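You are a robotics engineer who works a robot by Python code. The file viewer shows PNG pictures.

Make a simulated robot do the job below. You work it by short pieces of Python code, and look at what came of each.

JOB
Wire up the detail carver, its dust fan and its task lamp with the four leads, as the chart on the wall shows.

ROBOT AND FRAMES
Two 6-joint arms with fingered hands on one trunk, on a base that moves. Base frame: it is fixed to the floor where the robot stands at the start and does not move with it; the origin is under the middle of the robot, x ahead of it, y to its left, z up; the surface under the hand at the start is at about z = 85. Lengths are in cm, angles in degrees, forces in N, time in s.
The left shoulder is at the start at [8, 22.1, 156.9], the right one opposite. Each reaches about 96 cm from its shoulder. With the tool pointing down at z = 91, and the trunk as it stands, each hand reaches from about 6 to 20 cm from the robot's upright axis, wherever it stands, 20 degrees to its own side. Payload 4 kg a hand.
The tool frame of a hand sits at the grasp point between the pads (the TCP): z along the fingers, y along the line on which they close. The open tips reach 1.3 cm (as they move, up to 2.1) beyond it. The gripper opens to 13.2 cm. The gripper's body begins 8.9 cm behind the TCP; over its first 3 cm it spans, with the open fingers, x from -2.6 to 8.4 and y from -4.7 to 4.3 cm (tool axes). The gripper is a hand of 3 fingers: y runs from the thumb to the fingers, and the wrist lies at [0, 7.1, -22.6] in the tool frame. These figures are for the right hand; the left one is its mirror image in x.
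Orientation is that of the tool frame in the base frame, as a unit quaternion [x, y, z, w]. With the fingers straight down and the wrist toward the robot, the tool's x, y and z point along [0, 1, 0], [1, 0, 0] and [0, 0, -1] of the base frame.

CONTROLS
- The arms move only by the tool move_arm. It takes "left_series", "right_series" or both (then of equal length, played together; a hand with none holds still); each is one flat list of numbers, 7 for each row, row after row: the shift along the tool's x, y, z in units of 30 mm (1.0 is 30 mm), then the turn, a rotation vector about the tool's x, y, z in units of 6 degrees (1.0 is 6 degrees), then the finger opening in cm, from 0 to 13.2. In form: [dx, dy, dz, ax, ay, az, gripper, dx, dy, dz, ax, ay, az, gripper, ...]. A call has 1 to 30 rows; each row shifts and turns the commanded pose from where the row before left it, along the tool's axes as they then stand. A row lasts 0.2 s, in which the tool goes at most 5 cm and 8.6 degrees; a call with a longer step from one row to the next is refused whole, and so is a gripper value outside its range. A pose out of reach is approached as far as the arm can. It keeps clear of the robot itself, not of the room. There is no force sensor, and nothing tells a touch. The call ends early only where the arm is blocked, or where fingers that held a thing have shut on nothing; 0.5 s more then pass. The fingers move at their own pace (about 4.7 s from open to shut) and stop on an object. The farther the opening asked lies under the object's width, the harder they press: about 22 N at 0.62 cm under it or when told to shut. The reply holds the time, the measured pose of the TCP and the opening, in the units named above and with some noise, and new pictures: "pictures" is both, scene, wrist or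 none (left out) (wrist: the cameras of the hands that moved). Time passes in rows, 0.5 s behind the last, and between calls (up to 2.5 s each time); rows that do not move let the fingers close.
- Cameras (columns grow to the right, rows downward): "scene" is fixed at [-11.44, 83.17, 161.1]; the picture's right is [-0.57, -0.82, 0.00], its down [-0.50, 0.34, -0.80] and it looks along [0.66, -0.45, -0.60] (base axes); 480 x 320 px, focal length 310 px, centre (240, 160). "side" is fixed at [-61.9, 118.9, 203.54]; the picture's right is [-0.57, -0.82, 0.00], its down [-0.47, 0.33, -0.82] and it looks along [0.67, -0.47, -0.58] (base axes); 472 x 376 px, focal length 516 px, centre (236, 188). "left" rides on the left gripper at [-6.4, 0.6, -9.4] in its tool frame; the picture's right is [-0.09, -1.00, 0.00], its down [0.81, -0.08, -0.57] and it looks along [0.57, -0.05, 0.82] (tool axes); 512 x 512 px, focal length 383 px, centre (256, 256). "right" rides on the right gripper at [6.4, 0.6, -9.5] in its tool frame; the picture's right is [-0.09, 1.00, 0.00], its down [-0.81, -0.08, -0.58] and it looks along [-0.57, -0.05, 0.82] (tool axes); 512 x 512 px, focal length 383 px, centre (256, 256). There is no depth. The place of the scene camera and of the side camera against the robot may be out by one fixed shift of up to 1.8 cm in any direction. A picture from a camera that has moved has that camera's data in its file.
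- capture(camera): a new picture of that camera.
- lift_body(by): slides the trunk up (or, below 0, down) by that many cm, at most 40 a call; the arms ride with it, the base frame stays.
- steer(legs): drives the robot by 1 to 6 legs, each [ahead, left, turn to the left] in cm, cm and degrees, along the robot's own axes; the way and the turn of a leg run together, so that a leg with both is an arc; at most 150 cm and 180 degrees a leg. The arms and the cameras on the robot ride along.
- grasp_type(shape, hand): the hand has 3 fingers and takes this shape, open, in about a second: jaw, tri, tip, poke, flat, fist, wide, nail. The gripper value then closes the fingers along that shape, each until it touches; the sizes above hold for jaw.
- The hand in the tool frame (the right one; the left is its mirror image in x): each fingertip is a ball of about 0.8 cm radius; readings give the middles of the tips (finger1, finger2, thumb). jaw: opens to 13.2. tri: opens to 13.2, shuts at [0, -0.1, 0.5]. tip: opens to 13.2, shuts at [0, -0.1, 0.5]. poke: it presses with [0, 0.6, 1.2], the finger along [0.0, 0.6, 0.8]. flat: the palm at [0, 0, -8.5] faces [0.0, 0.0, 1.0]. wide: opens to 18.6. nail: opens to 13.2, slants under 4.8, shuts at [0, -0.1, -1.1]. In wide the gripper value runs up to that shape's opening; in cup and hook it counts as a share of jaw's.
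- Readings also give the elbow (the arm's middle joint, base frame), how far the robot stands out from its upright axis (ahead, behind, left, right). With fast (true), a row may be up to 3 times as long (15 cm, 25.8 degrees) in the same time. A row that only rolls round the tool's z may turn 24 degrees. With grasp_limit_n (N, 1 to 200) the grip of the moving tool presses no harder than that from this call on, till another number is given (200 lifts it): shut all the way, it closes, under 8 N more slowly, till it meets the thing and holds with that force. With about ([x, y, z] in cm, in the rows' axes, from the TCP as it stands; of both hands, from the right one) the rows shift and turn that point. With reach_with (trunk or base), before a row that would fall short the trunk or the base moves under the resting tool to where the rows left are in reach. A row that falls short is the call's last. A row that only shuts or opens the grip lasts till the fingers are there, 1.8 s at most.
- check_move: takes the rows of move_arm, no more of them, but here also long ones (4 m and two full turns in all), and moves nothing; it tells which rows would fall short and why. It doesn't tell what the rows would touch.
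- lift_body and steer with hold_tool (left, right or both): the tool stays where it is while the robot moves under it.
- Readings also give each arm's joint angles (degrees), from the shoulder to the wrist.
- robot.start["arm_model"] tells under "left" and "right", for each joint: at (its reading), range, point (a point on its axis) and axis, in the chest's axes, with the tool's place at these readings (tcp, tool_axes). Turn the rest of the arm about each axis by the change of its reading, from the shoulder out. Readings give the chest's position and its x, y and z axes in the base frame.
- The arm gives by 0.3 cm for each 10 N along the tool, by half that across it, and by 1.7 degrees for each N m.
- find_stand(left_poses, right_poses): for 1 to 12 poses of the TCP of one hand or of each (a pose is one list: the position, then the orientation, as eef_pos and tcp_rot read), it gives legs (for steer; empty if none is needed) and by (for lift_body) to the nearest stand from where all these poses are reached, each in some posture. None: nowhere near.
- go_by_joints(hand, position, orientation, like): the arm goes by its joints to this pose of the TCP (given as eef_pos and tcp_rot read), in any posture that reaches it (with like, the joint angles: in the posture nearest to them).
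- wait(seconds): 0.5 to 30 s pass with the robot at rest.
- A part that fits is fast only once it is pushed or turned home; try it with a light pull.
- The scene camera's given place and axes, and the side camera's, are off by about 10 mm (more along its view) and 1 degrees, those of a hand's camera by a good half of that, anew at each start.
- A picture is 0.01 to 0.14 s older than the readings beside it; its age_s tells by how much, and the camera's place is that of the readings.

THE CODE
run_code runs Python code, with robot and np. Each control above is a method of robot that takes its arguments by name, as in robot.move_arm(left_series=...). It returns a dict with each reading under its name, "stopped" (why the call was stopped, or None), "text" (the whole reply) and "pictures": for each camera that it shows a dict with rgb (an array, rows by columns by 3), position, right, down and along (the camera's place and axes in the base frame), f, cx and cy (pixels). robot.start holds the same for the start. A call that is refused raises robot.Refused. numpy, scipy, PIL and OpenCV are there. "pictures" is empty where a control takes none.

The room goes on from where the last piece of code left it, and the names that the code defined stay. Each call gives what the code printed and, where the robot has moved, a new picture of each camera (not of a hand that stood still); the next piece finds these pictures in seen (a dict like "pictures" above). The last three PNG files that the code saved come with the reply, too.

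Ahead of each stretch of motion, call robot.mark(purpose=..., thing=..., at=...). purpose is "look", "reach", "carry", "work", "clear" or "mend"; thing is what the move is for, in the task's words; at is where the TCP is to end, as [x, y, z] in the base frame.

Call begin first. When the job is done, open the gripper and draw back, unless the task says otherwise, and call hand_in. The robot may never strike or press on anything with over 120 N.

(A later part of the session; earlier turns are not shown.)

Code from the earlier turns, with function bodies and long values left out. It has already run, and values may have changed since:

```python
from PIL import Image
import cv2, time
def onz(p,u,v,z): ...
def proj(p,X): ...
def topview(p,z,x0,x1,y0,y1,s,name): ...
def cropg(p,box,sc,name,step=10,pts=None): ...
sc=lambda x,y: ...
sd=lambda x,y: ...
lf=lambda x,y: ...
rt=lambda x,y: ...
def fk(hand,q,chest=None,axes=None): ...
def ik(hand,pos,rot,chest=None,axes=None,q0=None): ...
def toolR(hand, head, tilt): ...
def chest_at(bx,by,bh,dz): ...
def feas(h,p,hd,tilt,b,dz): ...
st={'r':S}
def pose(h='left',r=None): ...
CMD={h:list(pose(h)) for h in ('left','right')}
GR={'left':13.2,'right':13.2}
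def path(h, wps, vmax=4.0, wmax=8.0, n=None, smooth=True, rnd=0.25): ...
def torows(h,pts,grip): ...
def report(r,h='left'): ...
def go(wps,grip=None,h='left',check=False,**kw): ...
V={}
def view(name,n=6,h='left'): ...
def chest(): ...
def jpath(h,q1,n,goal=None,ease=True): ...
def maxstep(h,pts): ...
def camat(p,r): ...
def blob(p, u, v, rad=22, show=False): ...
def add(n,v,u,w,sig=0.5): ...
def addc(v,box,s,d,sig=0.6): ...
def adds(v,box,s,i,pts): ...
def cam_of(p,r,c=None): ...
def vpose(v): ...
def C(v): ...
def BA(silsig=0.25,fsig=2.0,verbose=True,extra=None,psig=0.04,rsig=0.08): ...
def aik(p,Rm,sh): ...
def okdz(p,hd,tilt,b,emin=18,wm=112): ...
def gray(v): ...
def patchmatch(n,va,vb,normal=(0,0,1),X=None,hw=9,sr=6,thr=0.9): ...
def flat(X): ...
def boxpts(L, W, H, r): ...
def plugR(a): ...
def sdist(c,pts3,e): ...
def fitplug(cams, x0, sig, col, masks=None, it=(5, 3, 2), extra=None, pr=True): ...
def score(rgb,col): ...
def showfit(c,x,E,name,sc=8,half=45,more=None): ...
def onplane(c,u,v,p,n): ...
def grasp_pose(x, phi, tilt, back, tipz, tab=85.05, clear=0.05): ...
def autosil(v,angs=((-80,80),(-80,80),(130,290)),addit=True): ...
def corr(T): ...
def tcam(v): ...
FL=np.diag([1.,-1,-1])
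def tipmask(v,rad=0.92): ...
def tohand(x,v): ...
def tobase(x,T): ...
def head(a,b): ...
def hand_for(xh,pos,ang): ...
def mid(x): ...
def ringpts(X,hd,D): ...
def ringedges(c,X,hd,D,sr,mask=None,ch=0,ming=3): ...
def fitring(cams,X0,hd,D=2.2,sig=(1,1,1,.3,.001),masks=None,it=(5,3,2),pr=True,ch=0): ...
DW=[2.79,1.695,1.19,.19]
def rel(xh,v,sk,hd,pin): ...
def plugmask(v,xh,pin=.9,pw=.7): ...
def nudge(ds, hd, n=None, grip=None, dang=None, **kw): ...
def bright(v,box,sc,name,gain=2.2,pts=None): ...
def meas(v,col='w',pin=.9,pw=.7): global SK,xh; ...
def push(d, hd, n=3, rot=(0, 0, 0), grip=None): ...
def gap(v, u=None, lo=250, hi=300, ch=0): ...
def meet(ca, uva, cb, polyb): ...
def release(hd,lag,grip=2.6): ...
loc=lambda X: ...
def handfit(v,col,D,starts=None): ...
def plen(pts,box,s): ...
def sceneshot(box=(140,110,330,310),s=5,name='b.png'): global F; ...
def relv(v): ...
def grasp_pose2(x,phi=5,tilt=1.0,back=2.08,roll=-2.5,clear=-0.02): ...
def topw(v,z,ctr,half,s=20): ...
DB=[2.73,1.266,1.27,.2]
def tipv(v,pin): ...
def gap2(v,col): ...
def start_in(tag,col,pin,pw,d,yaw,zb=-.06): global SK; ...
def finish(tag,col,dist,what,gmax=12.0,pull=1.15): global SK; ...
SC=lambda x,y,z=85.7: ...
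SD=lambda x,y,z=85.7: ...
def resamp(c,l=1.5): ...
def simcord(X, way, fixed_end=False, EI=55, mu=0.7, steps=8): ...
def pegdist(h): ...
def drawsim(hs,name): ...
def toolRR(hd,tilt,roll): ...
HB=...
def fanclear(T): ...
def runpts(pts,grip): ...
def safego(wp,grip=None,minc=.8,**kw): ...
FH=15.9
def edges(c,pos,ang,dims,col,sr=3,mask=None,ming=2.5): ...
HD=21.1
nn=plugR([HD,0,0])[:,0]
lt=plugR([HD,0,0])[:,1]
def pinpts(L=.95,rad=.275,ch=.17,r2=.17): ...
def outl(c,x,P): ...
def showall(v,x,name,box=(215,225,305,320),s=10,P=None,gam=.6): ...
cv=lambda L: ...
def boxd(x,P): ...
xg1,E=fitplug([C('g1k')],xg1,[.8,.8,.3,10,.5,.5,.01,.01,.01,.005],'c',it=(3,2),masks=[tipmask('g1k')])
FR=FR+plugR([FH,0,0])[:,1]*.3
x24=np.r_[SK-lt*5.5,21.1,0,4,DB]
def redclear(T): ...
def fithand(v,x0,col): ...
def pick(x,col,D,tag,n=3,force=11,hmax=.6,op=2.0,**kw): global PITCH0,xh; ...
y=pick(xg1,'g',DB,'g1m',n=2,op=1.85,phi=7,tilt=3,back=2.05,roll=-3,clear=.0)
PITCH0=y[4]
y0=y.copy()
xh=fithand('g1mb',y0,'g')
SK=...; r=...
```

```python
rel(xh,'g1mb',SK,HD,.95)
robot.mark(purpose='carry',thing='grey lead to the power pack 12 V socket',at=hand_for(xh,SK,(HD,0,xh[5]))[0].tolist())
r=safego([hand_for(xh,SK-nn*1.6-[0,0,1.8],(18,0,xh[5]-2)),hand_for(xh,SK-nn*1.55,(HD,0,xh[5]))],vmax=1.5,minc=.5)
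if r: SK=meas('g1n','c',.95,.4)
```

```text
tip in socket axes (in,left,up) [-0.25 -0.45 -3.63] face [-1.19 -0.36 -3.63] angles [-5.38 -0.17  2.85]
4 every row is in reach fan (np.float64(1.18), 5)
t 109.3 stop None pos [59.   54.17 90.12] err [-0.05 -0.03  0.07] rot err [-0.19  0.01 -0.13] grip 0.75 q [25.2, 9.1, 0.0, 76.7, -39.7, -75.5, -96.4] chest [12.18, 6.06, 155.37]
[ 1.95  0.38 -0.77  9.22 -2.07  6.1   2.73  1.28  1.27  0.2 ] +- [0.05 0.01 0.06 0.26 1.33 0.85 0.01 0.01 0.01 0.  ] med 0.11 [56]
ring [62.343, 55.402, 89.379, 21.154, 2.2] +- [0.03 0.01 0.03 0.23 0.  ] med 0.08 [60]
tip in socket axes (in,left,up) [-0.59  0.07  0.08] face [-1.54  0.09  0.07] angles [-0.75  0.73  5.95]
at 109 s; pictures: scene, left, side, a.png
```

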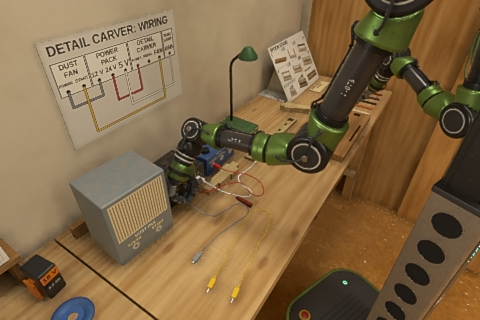

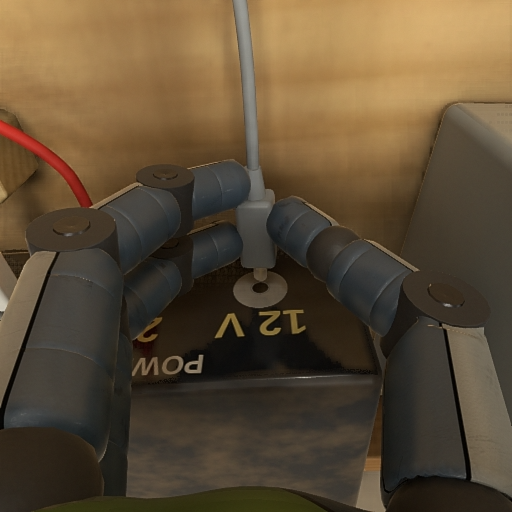

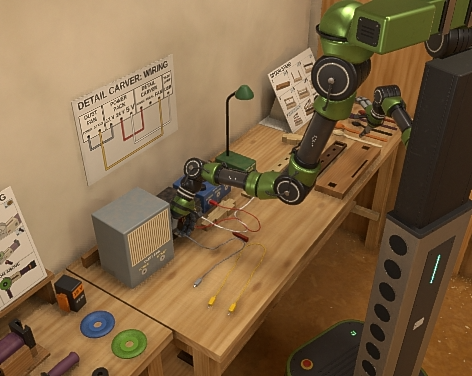

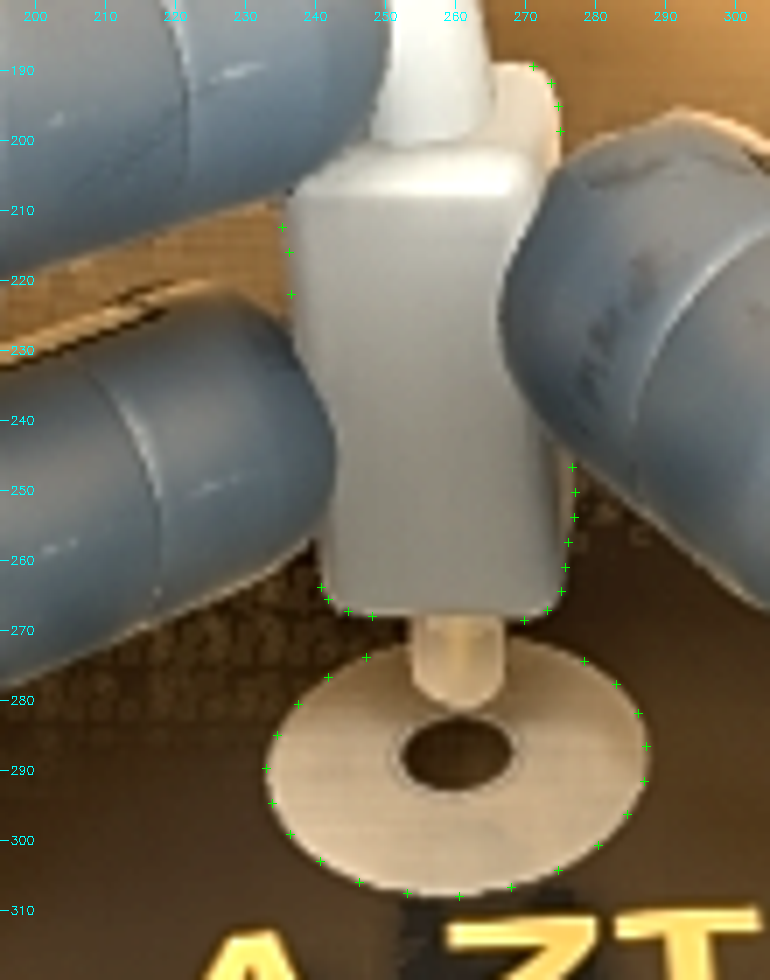

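```python
def start_in(tag,col,pin,pw,d,zb=0.0,tol=.13):
    global SK
    s=(-d[0]-.3,-d[1],-(d[2]-zb))
    r=nudge([np.array(s)*.6,s],HD,grasp_limit_n=200); SK=meas(tag+'e',col,pin,pw); d,a=tipv(tag+'e',pin); bright(tag+'e',(215,240,305,320),9,'b.png',1.6)
    if abs(d[1])<tol and abs(d[2]-zb)<tol:
        dz=-(d[2]-zb)*.6
        r=nudge([(.08,-d[1],dz),(.28,-d[1],dz),(.5,-d[1],dz),(-d[0]+.55,-d[1],dz)],HD); SK=meas(tag+'f',col,pin,pw)
    else: print('NOT STARTED')
robot.mark(purpose='work',thing='push the grey plug into the 12 V socket',at=hand_for(xh,SK,(HD,0,xh[5]))[0].tolist())
start_in('g1','c',.95,.4,np.array([-.59,.07,.07]))
```

```text
t 110.2 stop None pos [59.47 54.11 90.01] err [ 0.12 -0.13  0.03] rot err [-0.2   0.12 -0.25] grip 0.75 q [25.0, 9.8, 0.0, 75.5, -39.8, -75.2, -95.9] chest [12.19, 6.06, 155.38]
[ 1.92  0.33 -0.65  9.72 -2.23 10.31  2.73  1.28  1.27  0.2 ] +- [0.06 0.01 0.07 0.43 1.42 1.51 0.01 0.01 0.01 0.  ] med 0.14 [49]
ring [62.412, 55.322, 89.458, 21.032, 2.2] +- [0.03 0.01 0.03 0.23 0.  ] med 0.08 [56]
tip in socket axes (in,left,up) [-0.25 -0.09  0.  ] face [-1.2  -0.08 -0.01] angles [-0.36  0.47 10.17]
t 111.2 stop None pos [59.77 54.35 89.87] err [-0.29 -0.26 -0.11] rot err [-0.21  0.12  0.1 ] grip 0.75 q [25.0, 10.8, 0.0, 74.1, -39.9, -75.1, -95.7] chest [12.1, 6.01, 155.44]
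[ 1.91  0.35 -0.66  9.86 -2.08  8.8   2.73  1.28  1.27  0.2 ] +- [0.05 0.01 0.06 0.33 1.38 1.36 0.01 0.01 0.01 0.  ] med 0.2 [52]
ring [62.331, 55.354, 89.325, 21.122, 2.2] +- [0.03 0.01 0.03 0.24 0.  ] med 0.1 [51]
tip in socket axes (in,left,up) [ 0.17  0.   -0.01] face [-0.78  0.   -0.02] angles [0.12 0.61 8.64]
at 111 s; pictures: scene, left, side, b.png, a.png
```

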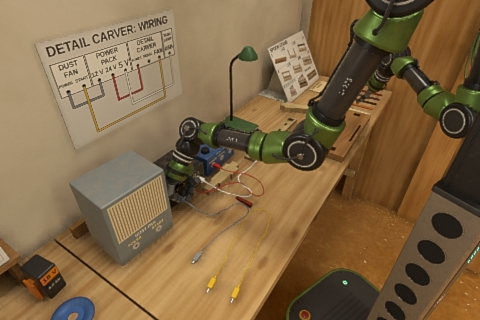

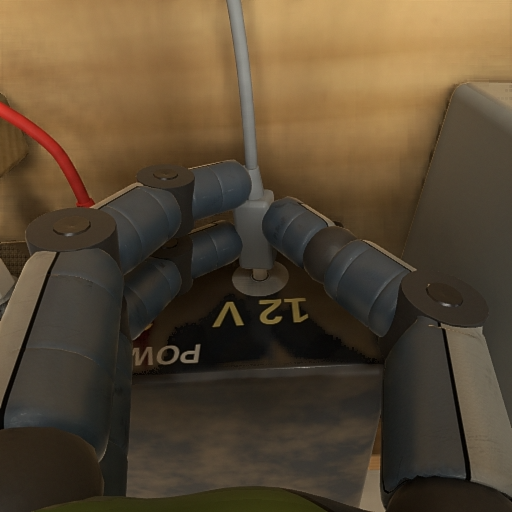

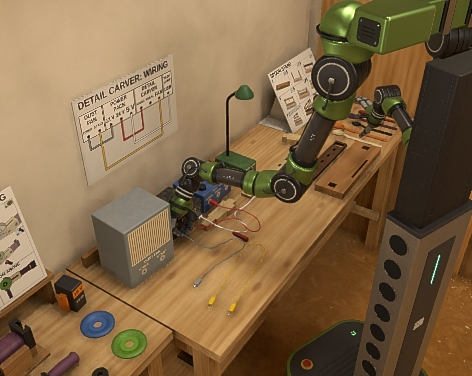

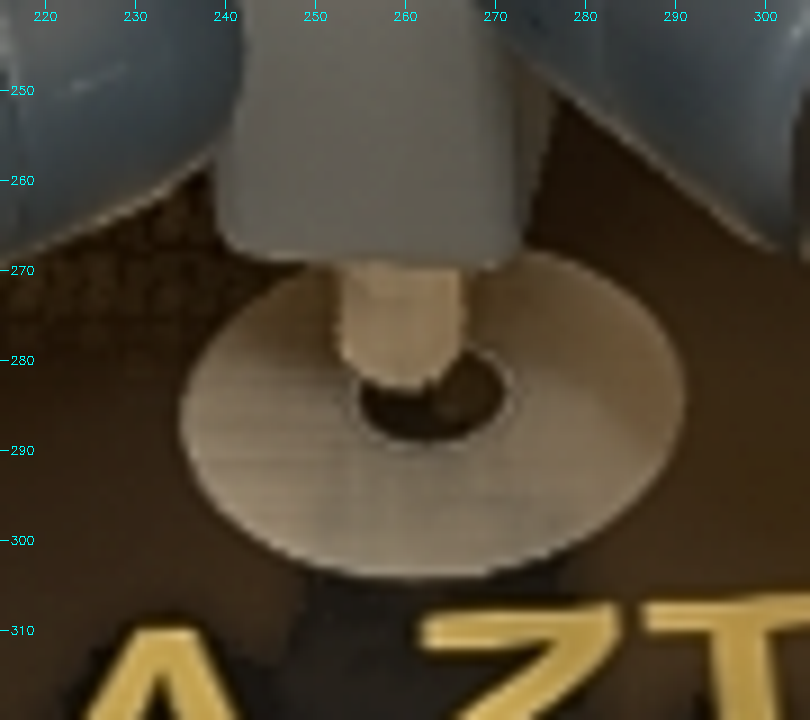

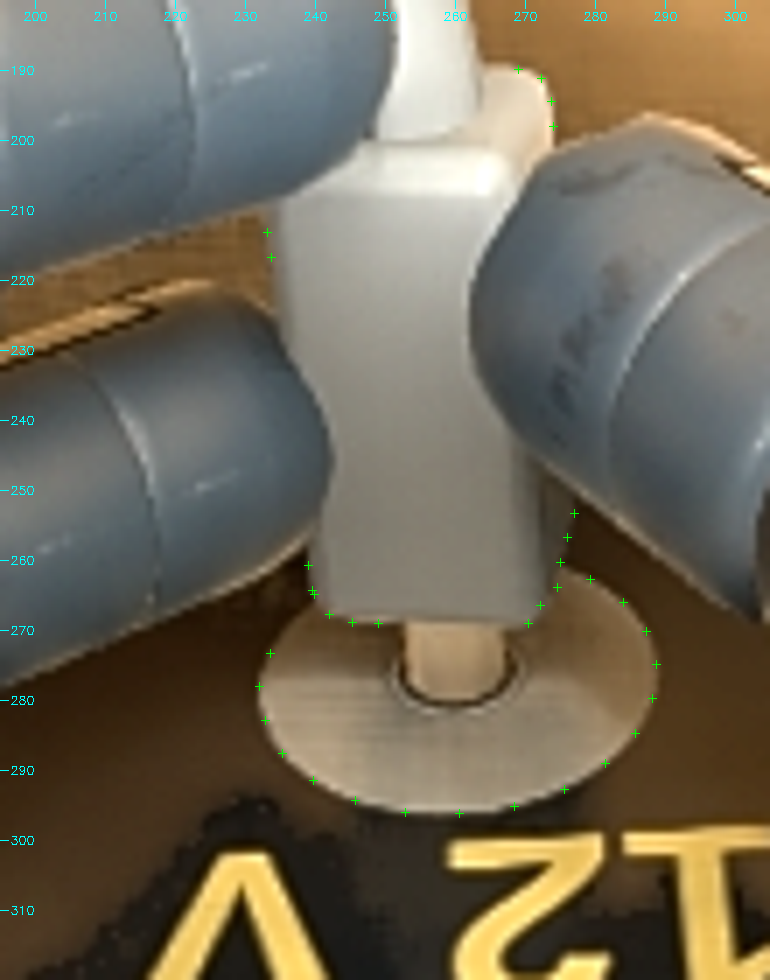

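```python
def gap2(v,col):
    from scipy.ndimage import gaussian_filter1d
    uv=proj(tcam(v),xh[:3]+plugR(xh[3:6])@[-.06,0,xh[8]/2-.06]); u=int(uv[0]); lo=int(uv[1])-6
    g=V[v]['rgb'][lo:lo+34,u-5:u+5].astype(float).mean(1); d=np.linalg.norm([gaussian_filter1d(np.interp(np.arange(0,33,.05),np.arange(34),g[:,k]),14,order=1) for k in range(3)],axis=0)
    e=lambda a,b:lo+.5+(a*20+d[a*20:b*20].argmax())*.05
    e1,e2=e(2,10),e(12,19); print(v,'plug edge %.2f ring top %.2f gap px %.2f'%(e1,e2,e2-e1)); return e2-e1
r=push((1.38,0,0.03),HD,n=5); SK=meas('g1g','c',.05,.3); gap2('g1g','c');
```

```text
t 112.4 stop None pos [60.44 54.79 89.85] err [-0.91 -0.32 -0.16] rot err [-0.38  0.68 -0.02] grip 0.76 q [24.9, 12.7, 0.0, 71.4, -40.0, -75.0, -95.5] chest [11.82, 5.89, 155.41]
lag in socket axes [-0.96  0.03 -0.16]
[ 1.8   0.31 -0.5   9.73 -2.58  7.09  2.73  1.27  1.27  0.2 ] +- [0.05 0.01 0.06 0.37 1.41 1.4  0.01 0.01 0.01 0.  ] med 0.24 [54]
ring [62.329, 55.507, 89.333, 21.093, 2.2] +- [0.07 0.02 0.08 0.29 0.  ] med 0.09 [31]
tip in socket axes (in,left,up) [-0.12  0.01  0.08] face [-0.17  0.01  0.08] angles [-0.12 -0.47  6.99]
g1g plug edge 269.00 ring top 282.20 gap px 13.20
at 112 s; pictures: scene, left, side, a.png
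```

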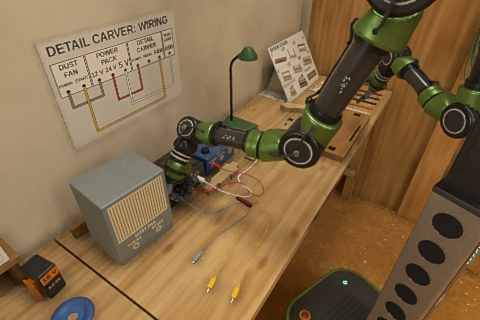

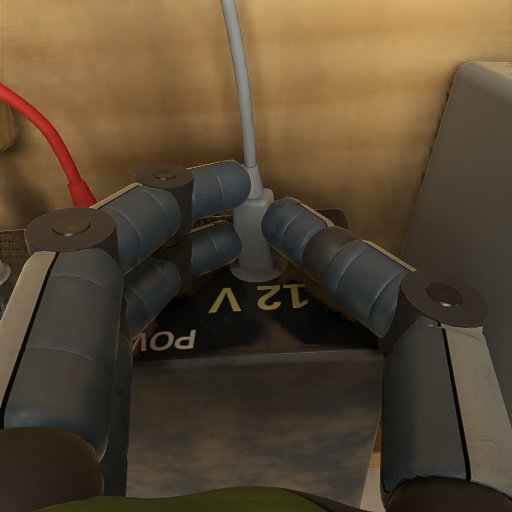

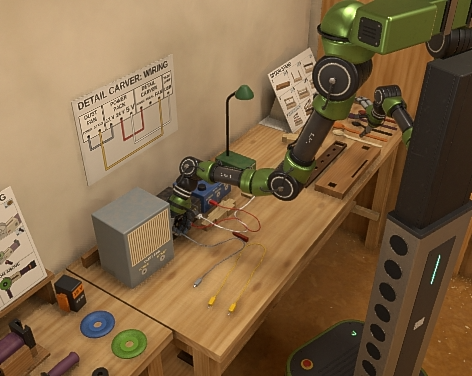

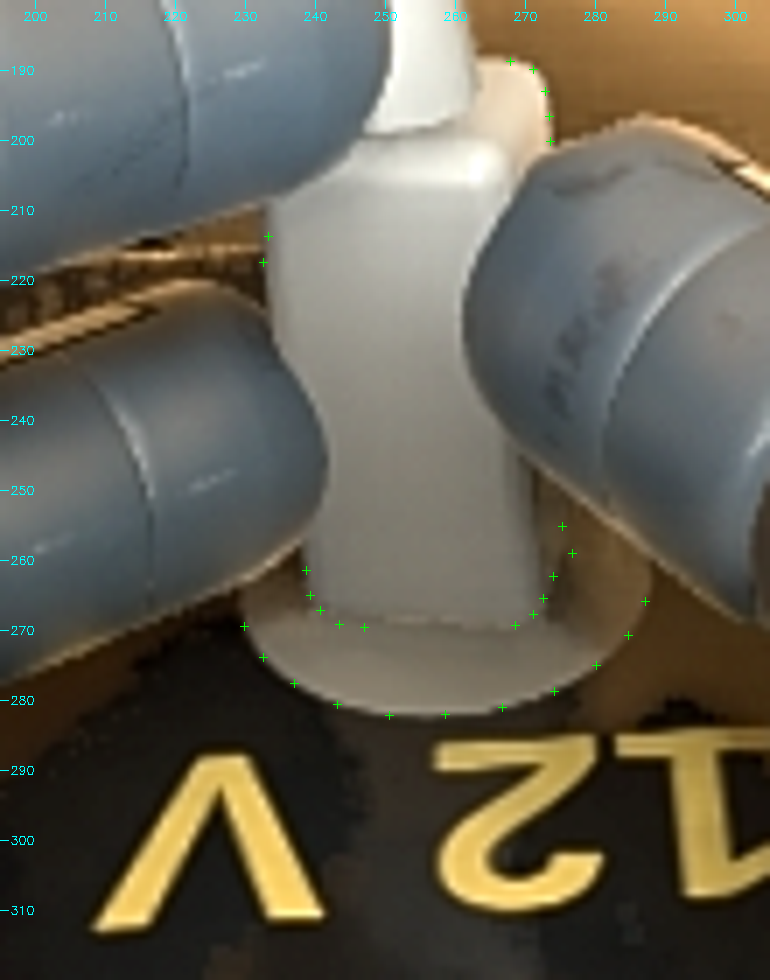

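```python
r=push((.25,0,0.04),HD,n=2); SK=meas('g1h','c',.05,.3); gap2('g1h','c'); bright('g1h',(215,235,305,300),10,'b.png',2.2)
```

```text
t 113.0 stop None pos [60.43 54.69 90.  ] err [-1.15 -0.51 -0.05] rot err [-0.53  1.01  0.1 ] grip 0.77 q [24.9, 13.2, 0.0, 70.8, -40.0, -75.2, -95.7] chest [11.73, 5.83, 155.47]
lag in socket axes [-1.26 -0.06 -0.05]
[ 1.83  0.3  -0.68  9.89 -2.96 10.26  2.73  1.28  1.27  0.2 ] +- [0.05 0.01 0.06 0.38 1.43 1.53 0.01 0.01 0.01 0.  ] med 0.11 [49]
ring [62.247, 55.362, 89.416, 21.099, 2.2] +- [0.1  0.03 0.11 0.29 0.  ] med 0.1 [28]
tip in socket axes (in,left,up) [-0.01  0.01 -0.04] face [-0.06  0.01 -0.04] angles [ 0.15 -1.21 10.13]
g1h plug edge 265.50 ring top 279.45 gap px 13.95
at 113 s; pictures: scene, side, a.png, b.png
```

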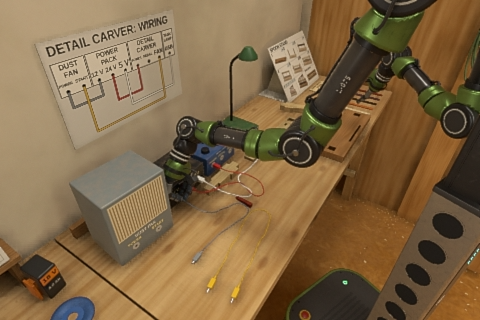

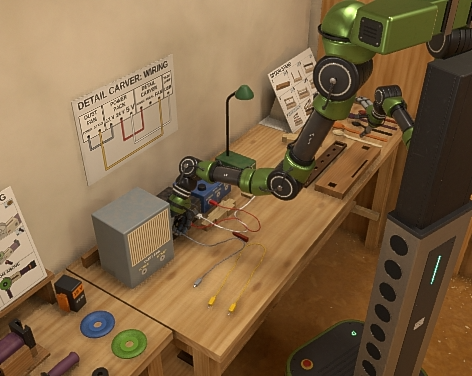

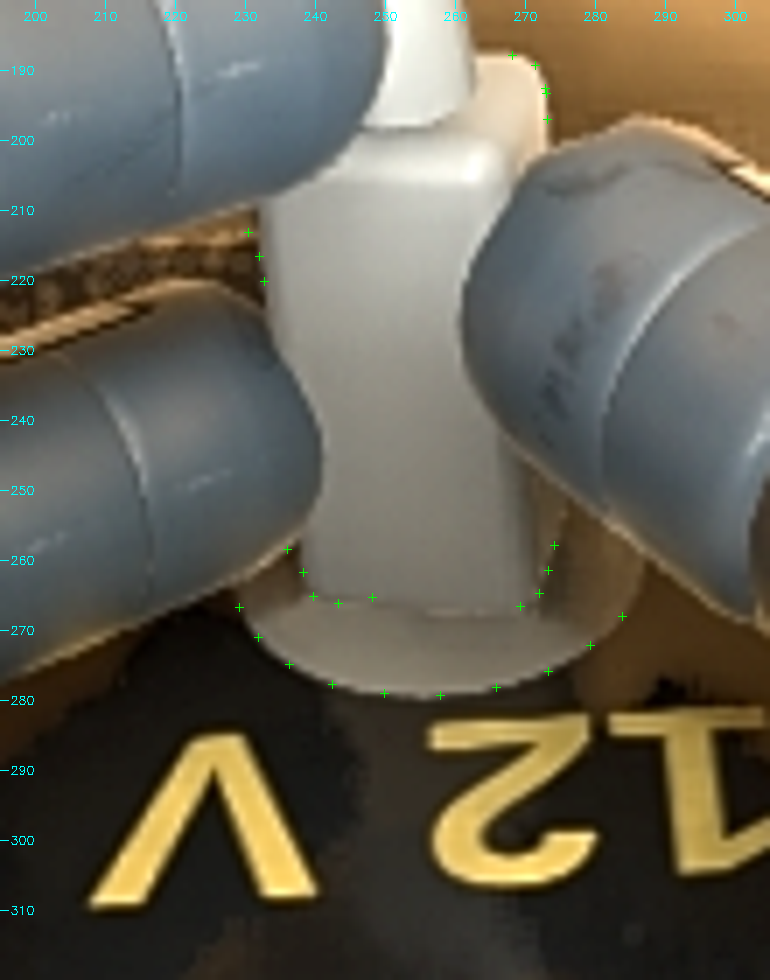

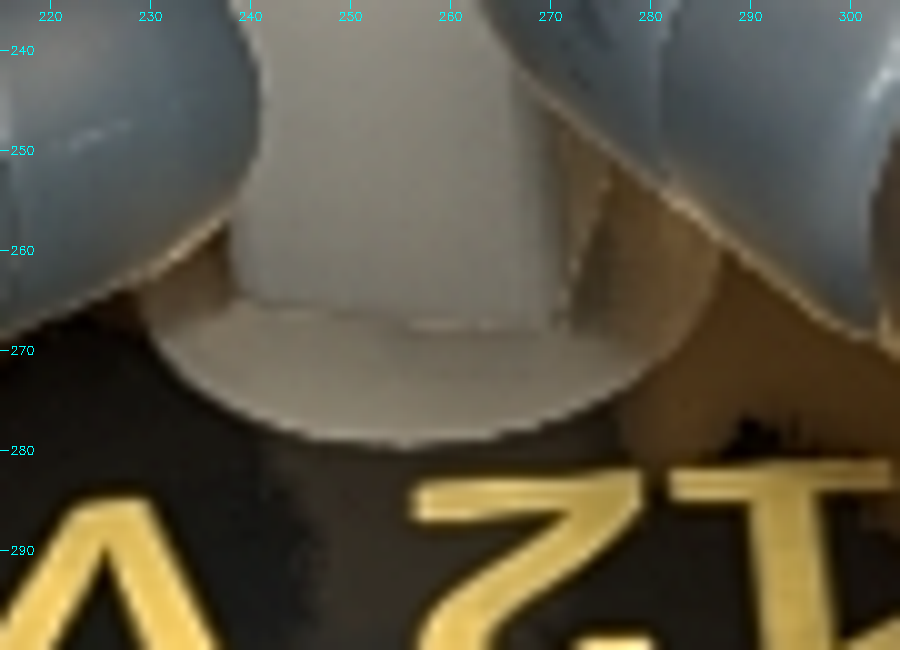

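```python
def shiftbetween(va,vb,box):
    A=gray(va)[box[1]:box[3],box[0]:box[2]]; B=gray(vb)[box[1]-8:box[3]+8,box[0]-8:box[2]+8]
    up=lambda I:cv2.resize(I,None,fx=10,fy=10,interpolation=cv2.INTER_CUBIC)
    m=cv2.matchTemplate(up(B),up(A),cv2.TM_CCOEFF_NORMED); y,x=np.unravel_index(m.argmax(),m.shape); return np.array([x/10-8,y/10-8])
def slid(va,vb):
    u,w=proj(tcam(va),xh[:3]+plugR(xh[3:6])@[-xh[6]+.1,0,xh[8]/2]).astype(int)
    a=shiftbetween(va,vb,(u-6,w-7,u+14,w+8)); b=shiftbetween(va,vb,(228,274,292,312)); out=b[1]/21.5-a[1]/30; print('plug tail',a,'face',b,'came out by cm',round(out,3)); return out
slid('g1g','g1h')
robot.mark(purpose='work',thing='light pull on the grey plug in 12 V',at=pose()[0].tolist())
r=push((-1.6,0,-.03),HD,n=4); SK=meas('g1i','c',.05,.3)
if slid('g1h','g1i')<.06:
    r=release(HD,.2,2.3); SK=meas('g1j','c',.05,.3); bright('g1j',(215,235,305,300),10,'b.png',2.2)
sceneshot((170,170,280,280),9,'c.png')
```

```text
plug tail [-0.7 -0.1] face [-0.9 -3.1] came out by cm -0.141
t 114.1 stop None pos [60.4  54.65 90.  ] err [ 0.31  0.03 -0.02] rot err [-0.17 -0.22 -0.13] grip 0.77 q [25.0, 11.3, 0.0, 73.7, -39.9, -74.8, -95.6] chest [12.34, 6.28, 155.41]
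lag in socket axes [ 0.3  -0.08 -0.02]
[ 1.92  0.34 -0.62  9.99 -2.56 10.87  2.73  1.27  1.27  0.2 ] +- [0.05 0.01 0.06 0.28 1.27 1.16 0.01 0.01 0.01 0.  ] med 0.13 [48]
ring [62.343, 55.39, 89.44, 21.123, 2.2] +- [0.06 0.02 0.07 0.28 0.  ] med 0.1 [35]
tip in socket axes (in,left,up) [-0.05  0.01  0.04] face [-0.1   0.01  0.04] angles [ 0.02  0.46 10.62]
plug tail [-0.6  2.7] face [1.1 3.1] came out by cm 0.054
t 115.5 stop None pos [60.28 54.56 89.99] err [ 0.   -0.13 -0.03] rot err [-0.32  0.11 -0.02] grip 2.22 q [25.0, 11.3, 0.0, 73.6, -39.9, -74.9, -95.7] chest [12.17, 6.12, 155.51]
[ 2.08  0.38 -0.64  9.87 -1.88 10.94  2.73  1.28  1.26  0.2 ] +- [0.04 0.01 0.06 0.18 1.01 0.75 0.01 0.01 0.01 0.  ] med 0.11 [141]
ring [62.402, 55.378, 89.399, 21.147, 2.2] +- [0.02 0.01 0.03 0.23 0.  ] med 0.09 [49]
tip in socket axes (in,left,up) [-0.08  0.01  0.05] face [-0.13  0.01  0.05] angles [ 0.02  0.78 10.67]
at 115 s; pictures: scene, left, side, a.png, b.png, c.png
```

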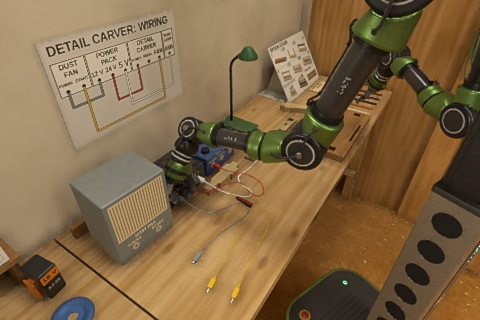

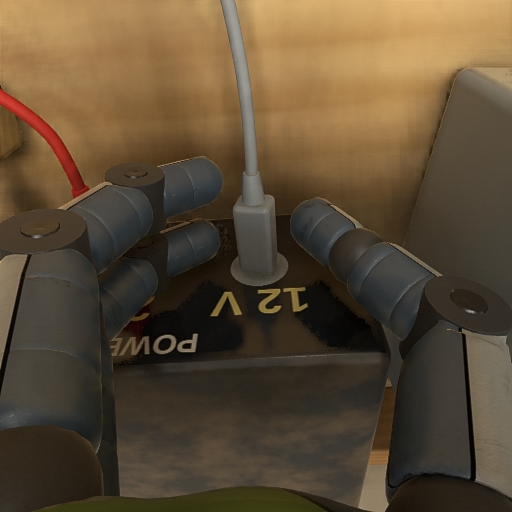

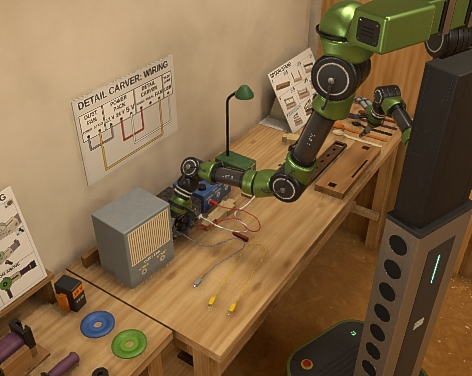

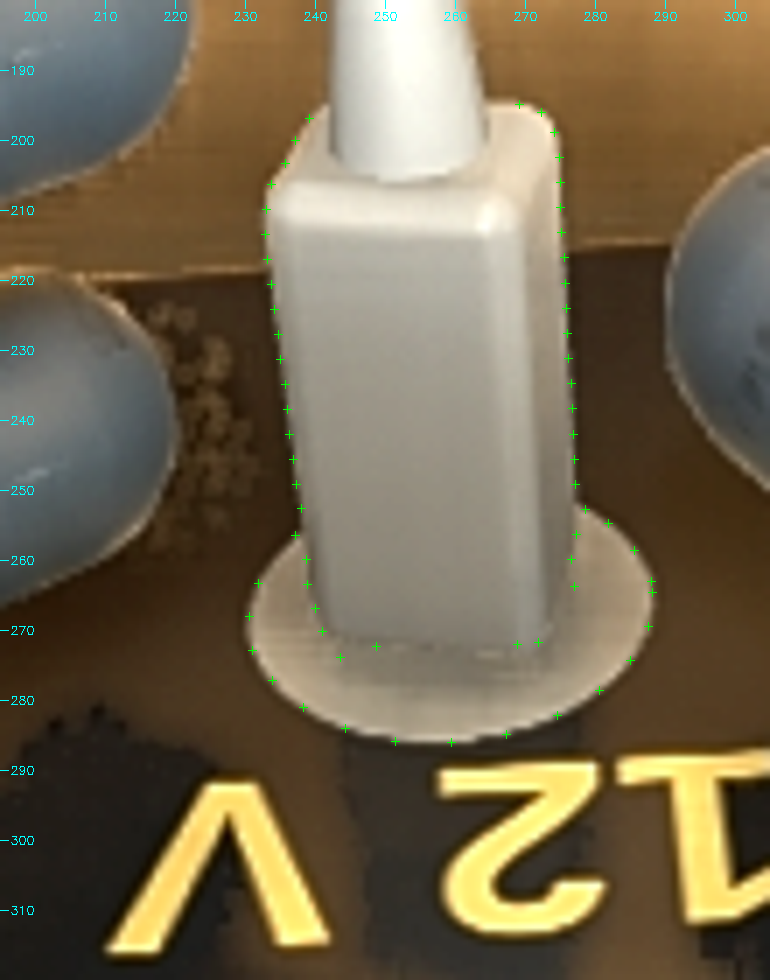

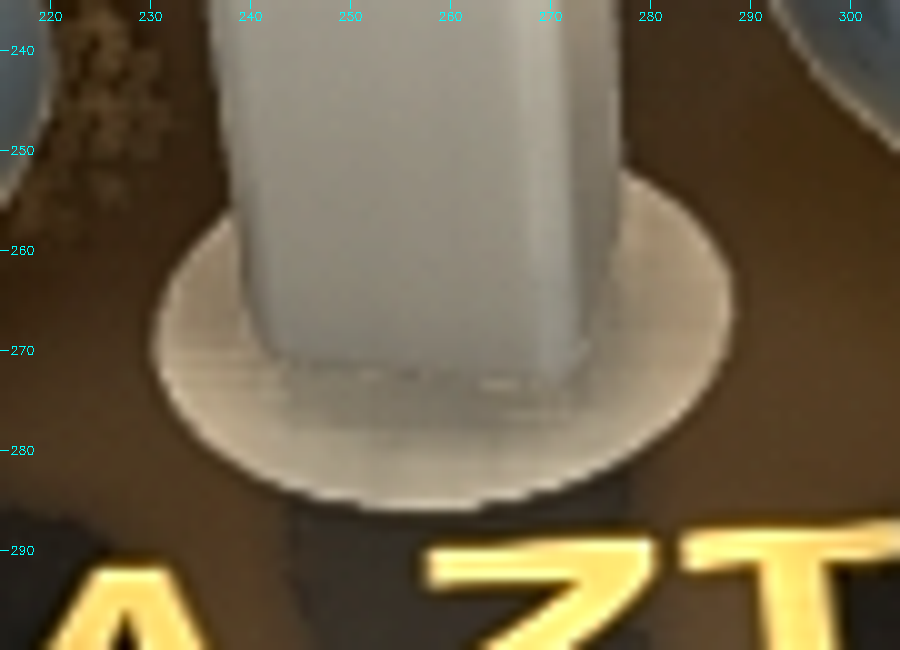

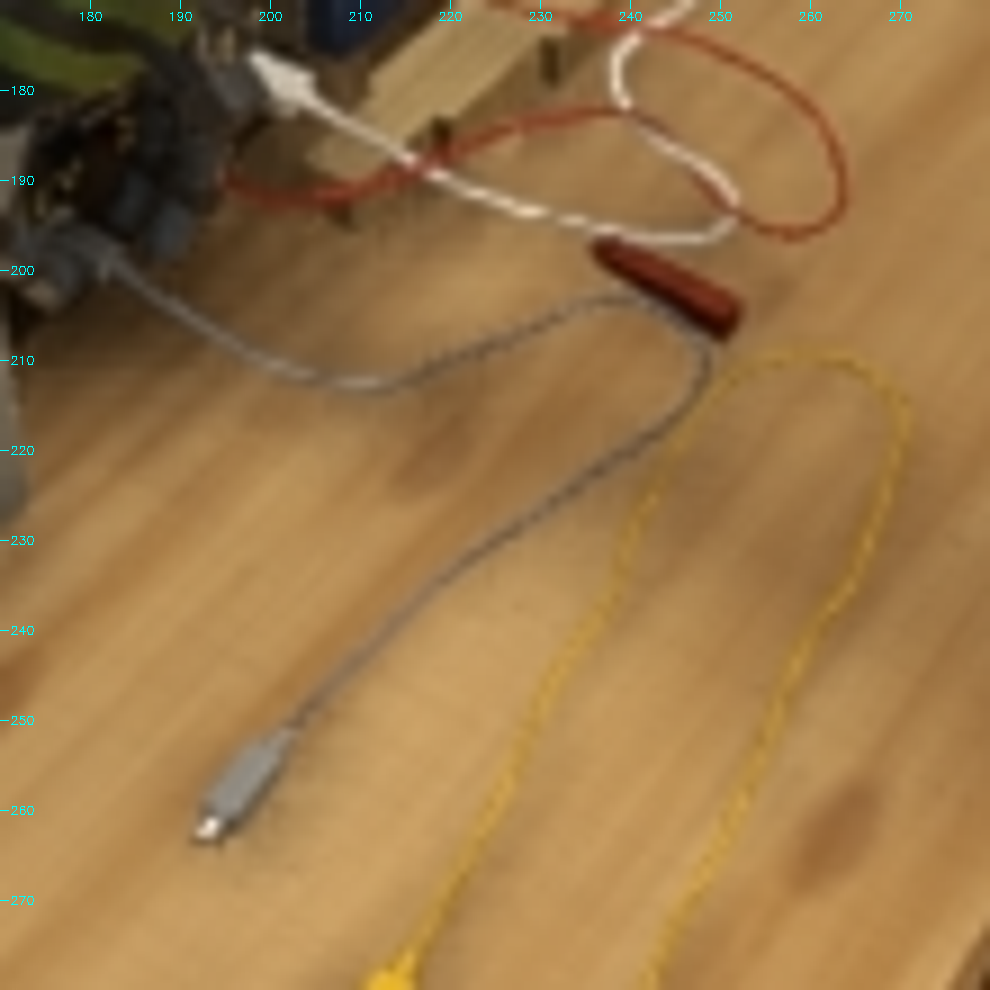

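```python
def seat(v,sk,hd,D,roll,col='c'):
    c=C(v); x=np.r_[sk,hd,0,roll,D]; Q=plugR([hd,0,0])
    for i in range(2):
        rg,E=fitring([c],sk,hd,masks=[plugmask(v,tohand(x,v),.05,.3)],pr=False); sk=rg[:3]
        if i==0: x[:3]=sk
        x,E=fitplug([c],x,[.3,.3,.3,3,2,6,.005,.005,.005,.005],col,masks=[tipmask(v)],it=(3,2,2),pr=False)
    d=Q.T@(x[:3]-sk); rv=Q.T@(sk-c['position']); print(v,d,'depth if centred %.3f'%(d[0]-d[2]*rv[0]/rv[2]),x[3:6]-[hd,0,0])
    return x,E
seat('v17',onz(C('v17'),252,265,89.35),18.7,DW,1)
seat('v28',onz(C('v28'),256,262,89.3),21.1,DW,1)
seat('r1j',onz(C('r1j'),250,255,89.35),21.1,DB,4)
seat('r2j',onz(C('r2j'),258,266,89.3),21.2,DB,6)
seat('g1j',SK,21.1,DB,10)
im=[np.array(Image.fromarray(np.clip(V[v]['rgb']*2.2,0,255).astype(np.uint8)).crop((220,180,295,300)).resize((525,840),Image.BICUBIC)) for v in ('r2j','g1j')]
Image.fromarray(np.hstack(im)).save('a.png')
```

```text
v17 [-0.02  0.02  0.01] depth if centred -0.012 [-0.53 -2.45  0.54]
v28 [ 0.08 -0.01 -0.12] depth if centred -0.006 [ 0.28 -0.11  2.6 ]
r1j [-0.11  0.03  0.08] depth if centred -0.047 [ 0.42 -0.87  3.22]
r2j [-0.02  0.   -0.04] depth if centred -0.056 [-0.11 -0.14  6.21]
g1j [-0.21  0.02  0.25] depth if centred -0.004 [0.01 1.97 9.36]
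at 115 s; pictures: a.png
```

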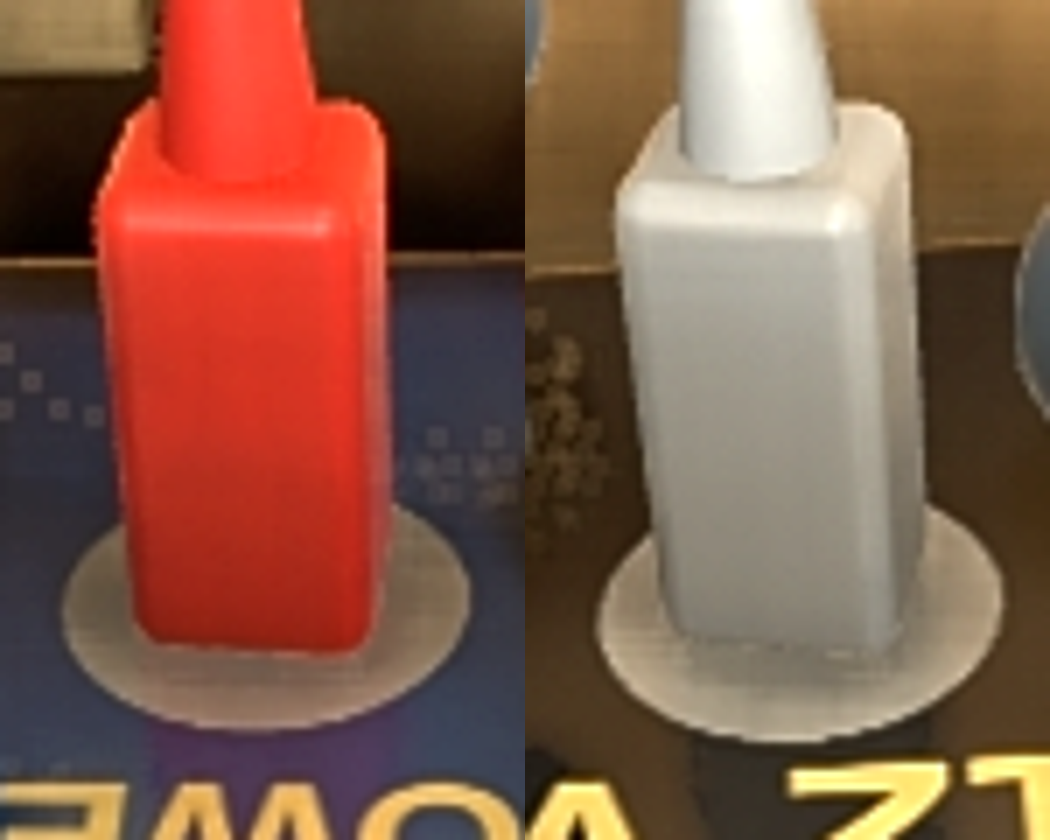

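```python
robot.mark(purpose='work',thing='press the grey plug fully home in 12 V',at=pose()[0].tolist())
r=nudge([(0,0,0),(.4,0,0),(.8,0,0),(1.1,0,0),(1.3,0,0)],HD,grip=0); SK=meas('g1o','c',.05,.3); slid('g1j','g1o'); slid('g1h','g1o'); print(plugR([HD,0,0]).T@(pose()[0]-CMD['left'][0]))
bright('g1o',(215,235,305,300),10,'b.png',2.2)
```

```text
t 117.6 stop None pos [60.33 54.61 89.95] err [-1.16 -0.55 -0.07] rot err [-0.53  1.01  0.21] grip 0.52 q [24.9, 12.9, 0.0, 71.1, -39.9, -75.3, -95.6] chest [11.67, 5.84, 155.51]
[ 2.04  0.37 -0.74  9.26 -2.8  12.48  2.73  1.28  1.26  0.2 ] +- [0.05 0.01 0.07 0.36 1.29 1.16 0.01 0.01 0.01 0.  ] med 0.22 [46]
ring [62.34, 55.362, 89.426, 21.105, 2.2] +- [0.06 0.02 0.07 0.28 0.  ] med 0.09 [34]
tip in socket axes (in,left,up) [-0.    0.04 -0.16] face [-0.05  0.05 -0.16] angles [-0.37 -1.06 12.36]
plug tail [ 2.6 -2.9] face [-1.2 -0.9] came out by cm 0.055
plug tail [0.7 3.9] face [0.5 5.7] came out by cm 0.135
[-1.28 -0.09 -0.07]
at 118 s; pictures: scene, left, side, a.png, b.png
```

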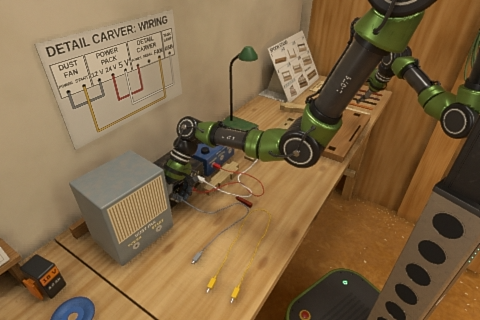

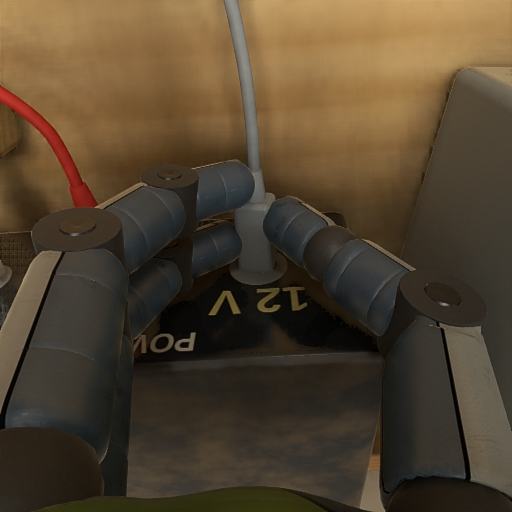

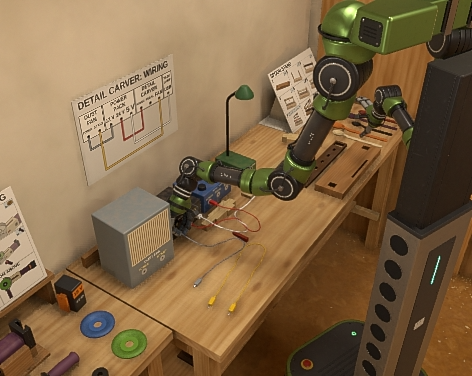

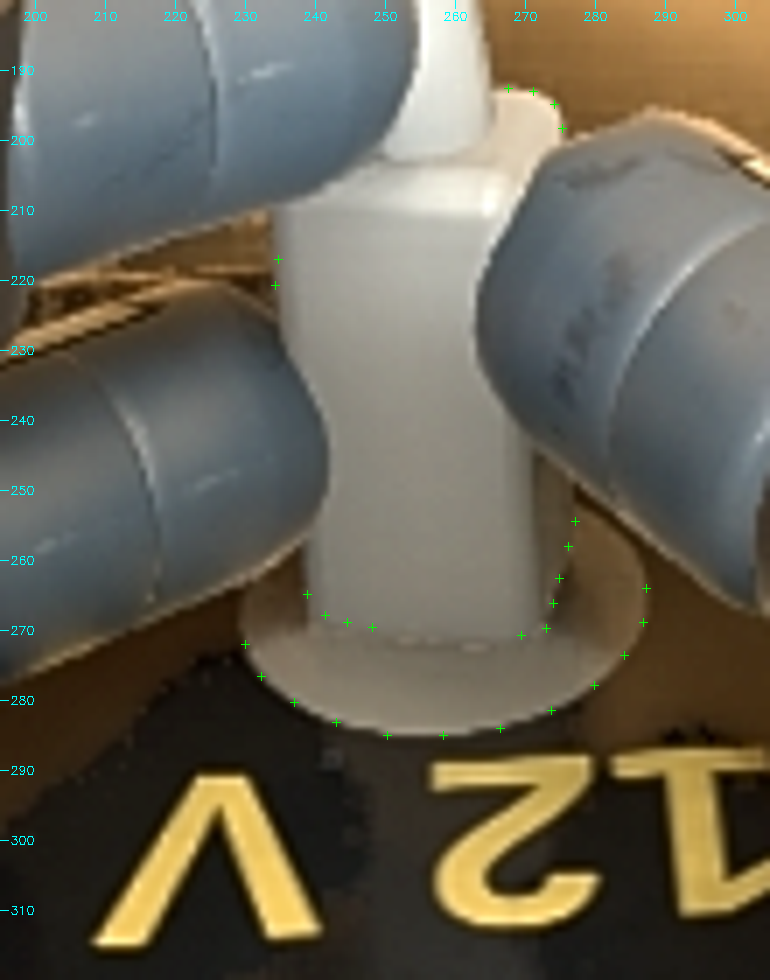

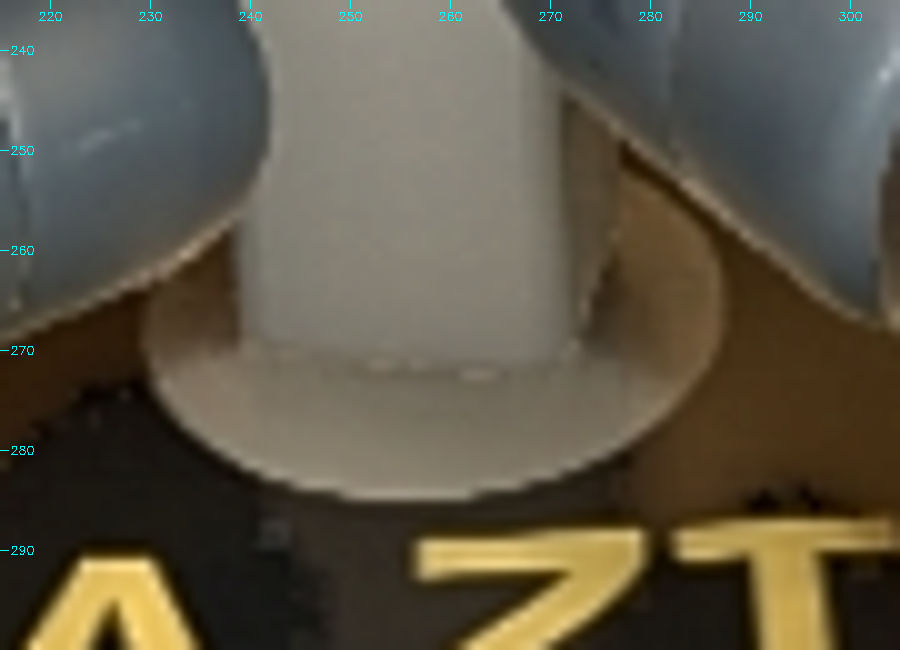

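```python
r=nudge([(0,-.04,.12)],HD); SK=meas('g1p','c',.05,.3); slid('g1o','g1p'); print(plugR([HD,0,0]).T@(pose()[0]-CMD['left'][0]))
def campos(va,vb):
    # shift of the camera between two close views, from table, fan and pack features
    ca=C(va); A=[];b=[]
    for box,X in [((440,55,500,110),onz(ca,462,66,85.3)),((10,85,70,165),onz(ca,45,125,89)),((215,286,310,318),onplane(ca,260,300,SK,nn)),((150,330,200,356),onplane(ca,175,343,SK,nn)),((345,340,390,400),onplane(ca,378,352,SK,nn))]:
        s=shiftbetween(va,vb,box); Q=plugR([HD,0,0]); J=np.stack([(proj(ca,X-Q[:,k]*.01)-proj(ca,X))/.01 for k in range(3)],1); A.append(J); b.append(s)
    s=np.linalg.lstsq(np.vstack(A),np.concatenate(b),rcond=None); print(va,vb,'camera moved',s[0],s[1],np.round(b,1).tolist())
campos('g1o','g1p');campos('g1g','g1h')
im=[np.array(Image.fromarray(np.clip(V[v]['rgb']*2.4,0,255).astype(np.uint8)).crop((225,245,292,295)).resize((536,400),Image.BICUBIC)) for v in ('g1g','g1h','g1o','g1p')]
Image.fromarray(np.vstack([np.hstack(im[:2]),np.hstack(im[2:])])).save('b.png')
```

```text
t 118.0 stop None pos [60.36 54.59 90.  ] err [-1.15 -0.53 -0.14] rot err [-0.43  1.14  0.21] grip 0.52 q [24.8, 12.9, 0.0, 71.2, -39.9, -75.5, -95.6] chest [11.76, 5.99, 155.31]
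[ 1.97  0.37 -0.59  9.31 -1.88 12.12  2.73  1.28  1.26  0.2 ] +- [0.05 0.01 0.07 0.34 1.3  1.24 0.01 0.01 0.01 0.  ] med 0.21 [43]
ring [62.368, 55.376, 89.399, 21.137, 2.2] +- [0.06 0.02 0.07 0.28 0.  ] med 0.1 [33]
tip in socket axes (in,left,up) [-0.09  0.03  0.07] face [-0.14  0.03  0.07] angles [-0.31 -0.21 12.14]
plug tail [-0.1  0. ] face [ 1.  -1.3] came out by cm -0.06
[-1.26 -0.08 -0.14]
g1o g1p camera moved [ 0.01 -0.03  0.05] [0.63] [[0.3, -0.5], [1.6, -1.3], [1.0, -1.3], [1.2, -1.7], [0.0, -1.4]]
g1g g1h camera moved [0.06 0.02 0.09] [1.07] [[-1.5, -2.2], [0.0, -2.8], [-0.8, -3.1], [-0.8, -3.7], [-0.3, -3.7]]
at 118 s; pictures: scene, side, a.png, b.png
```

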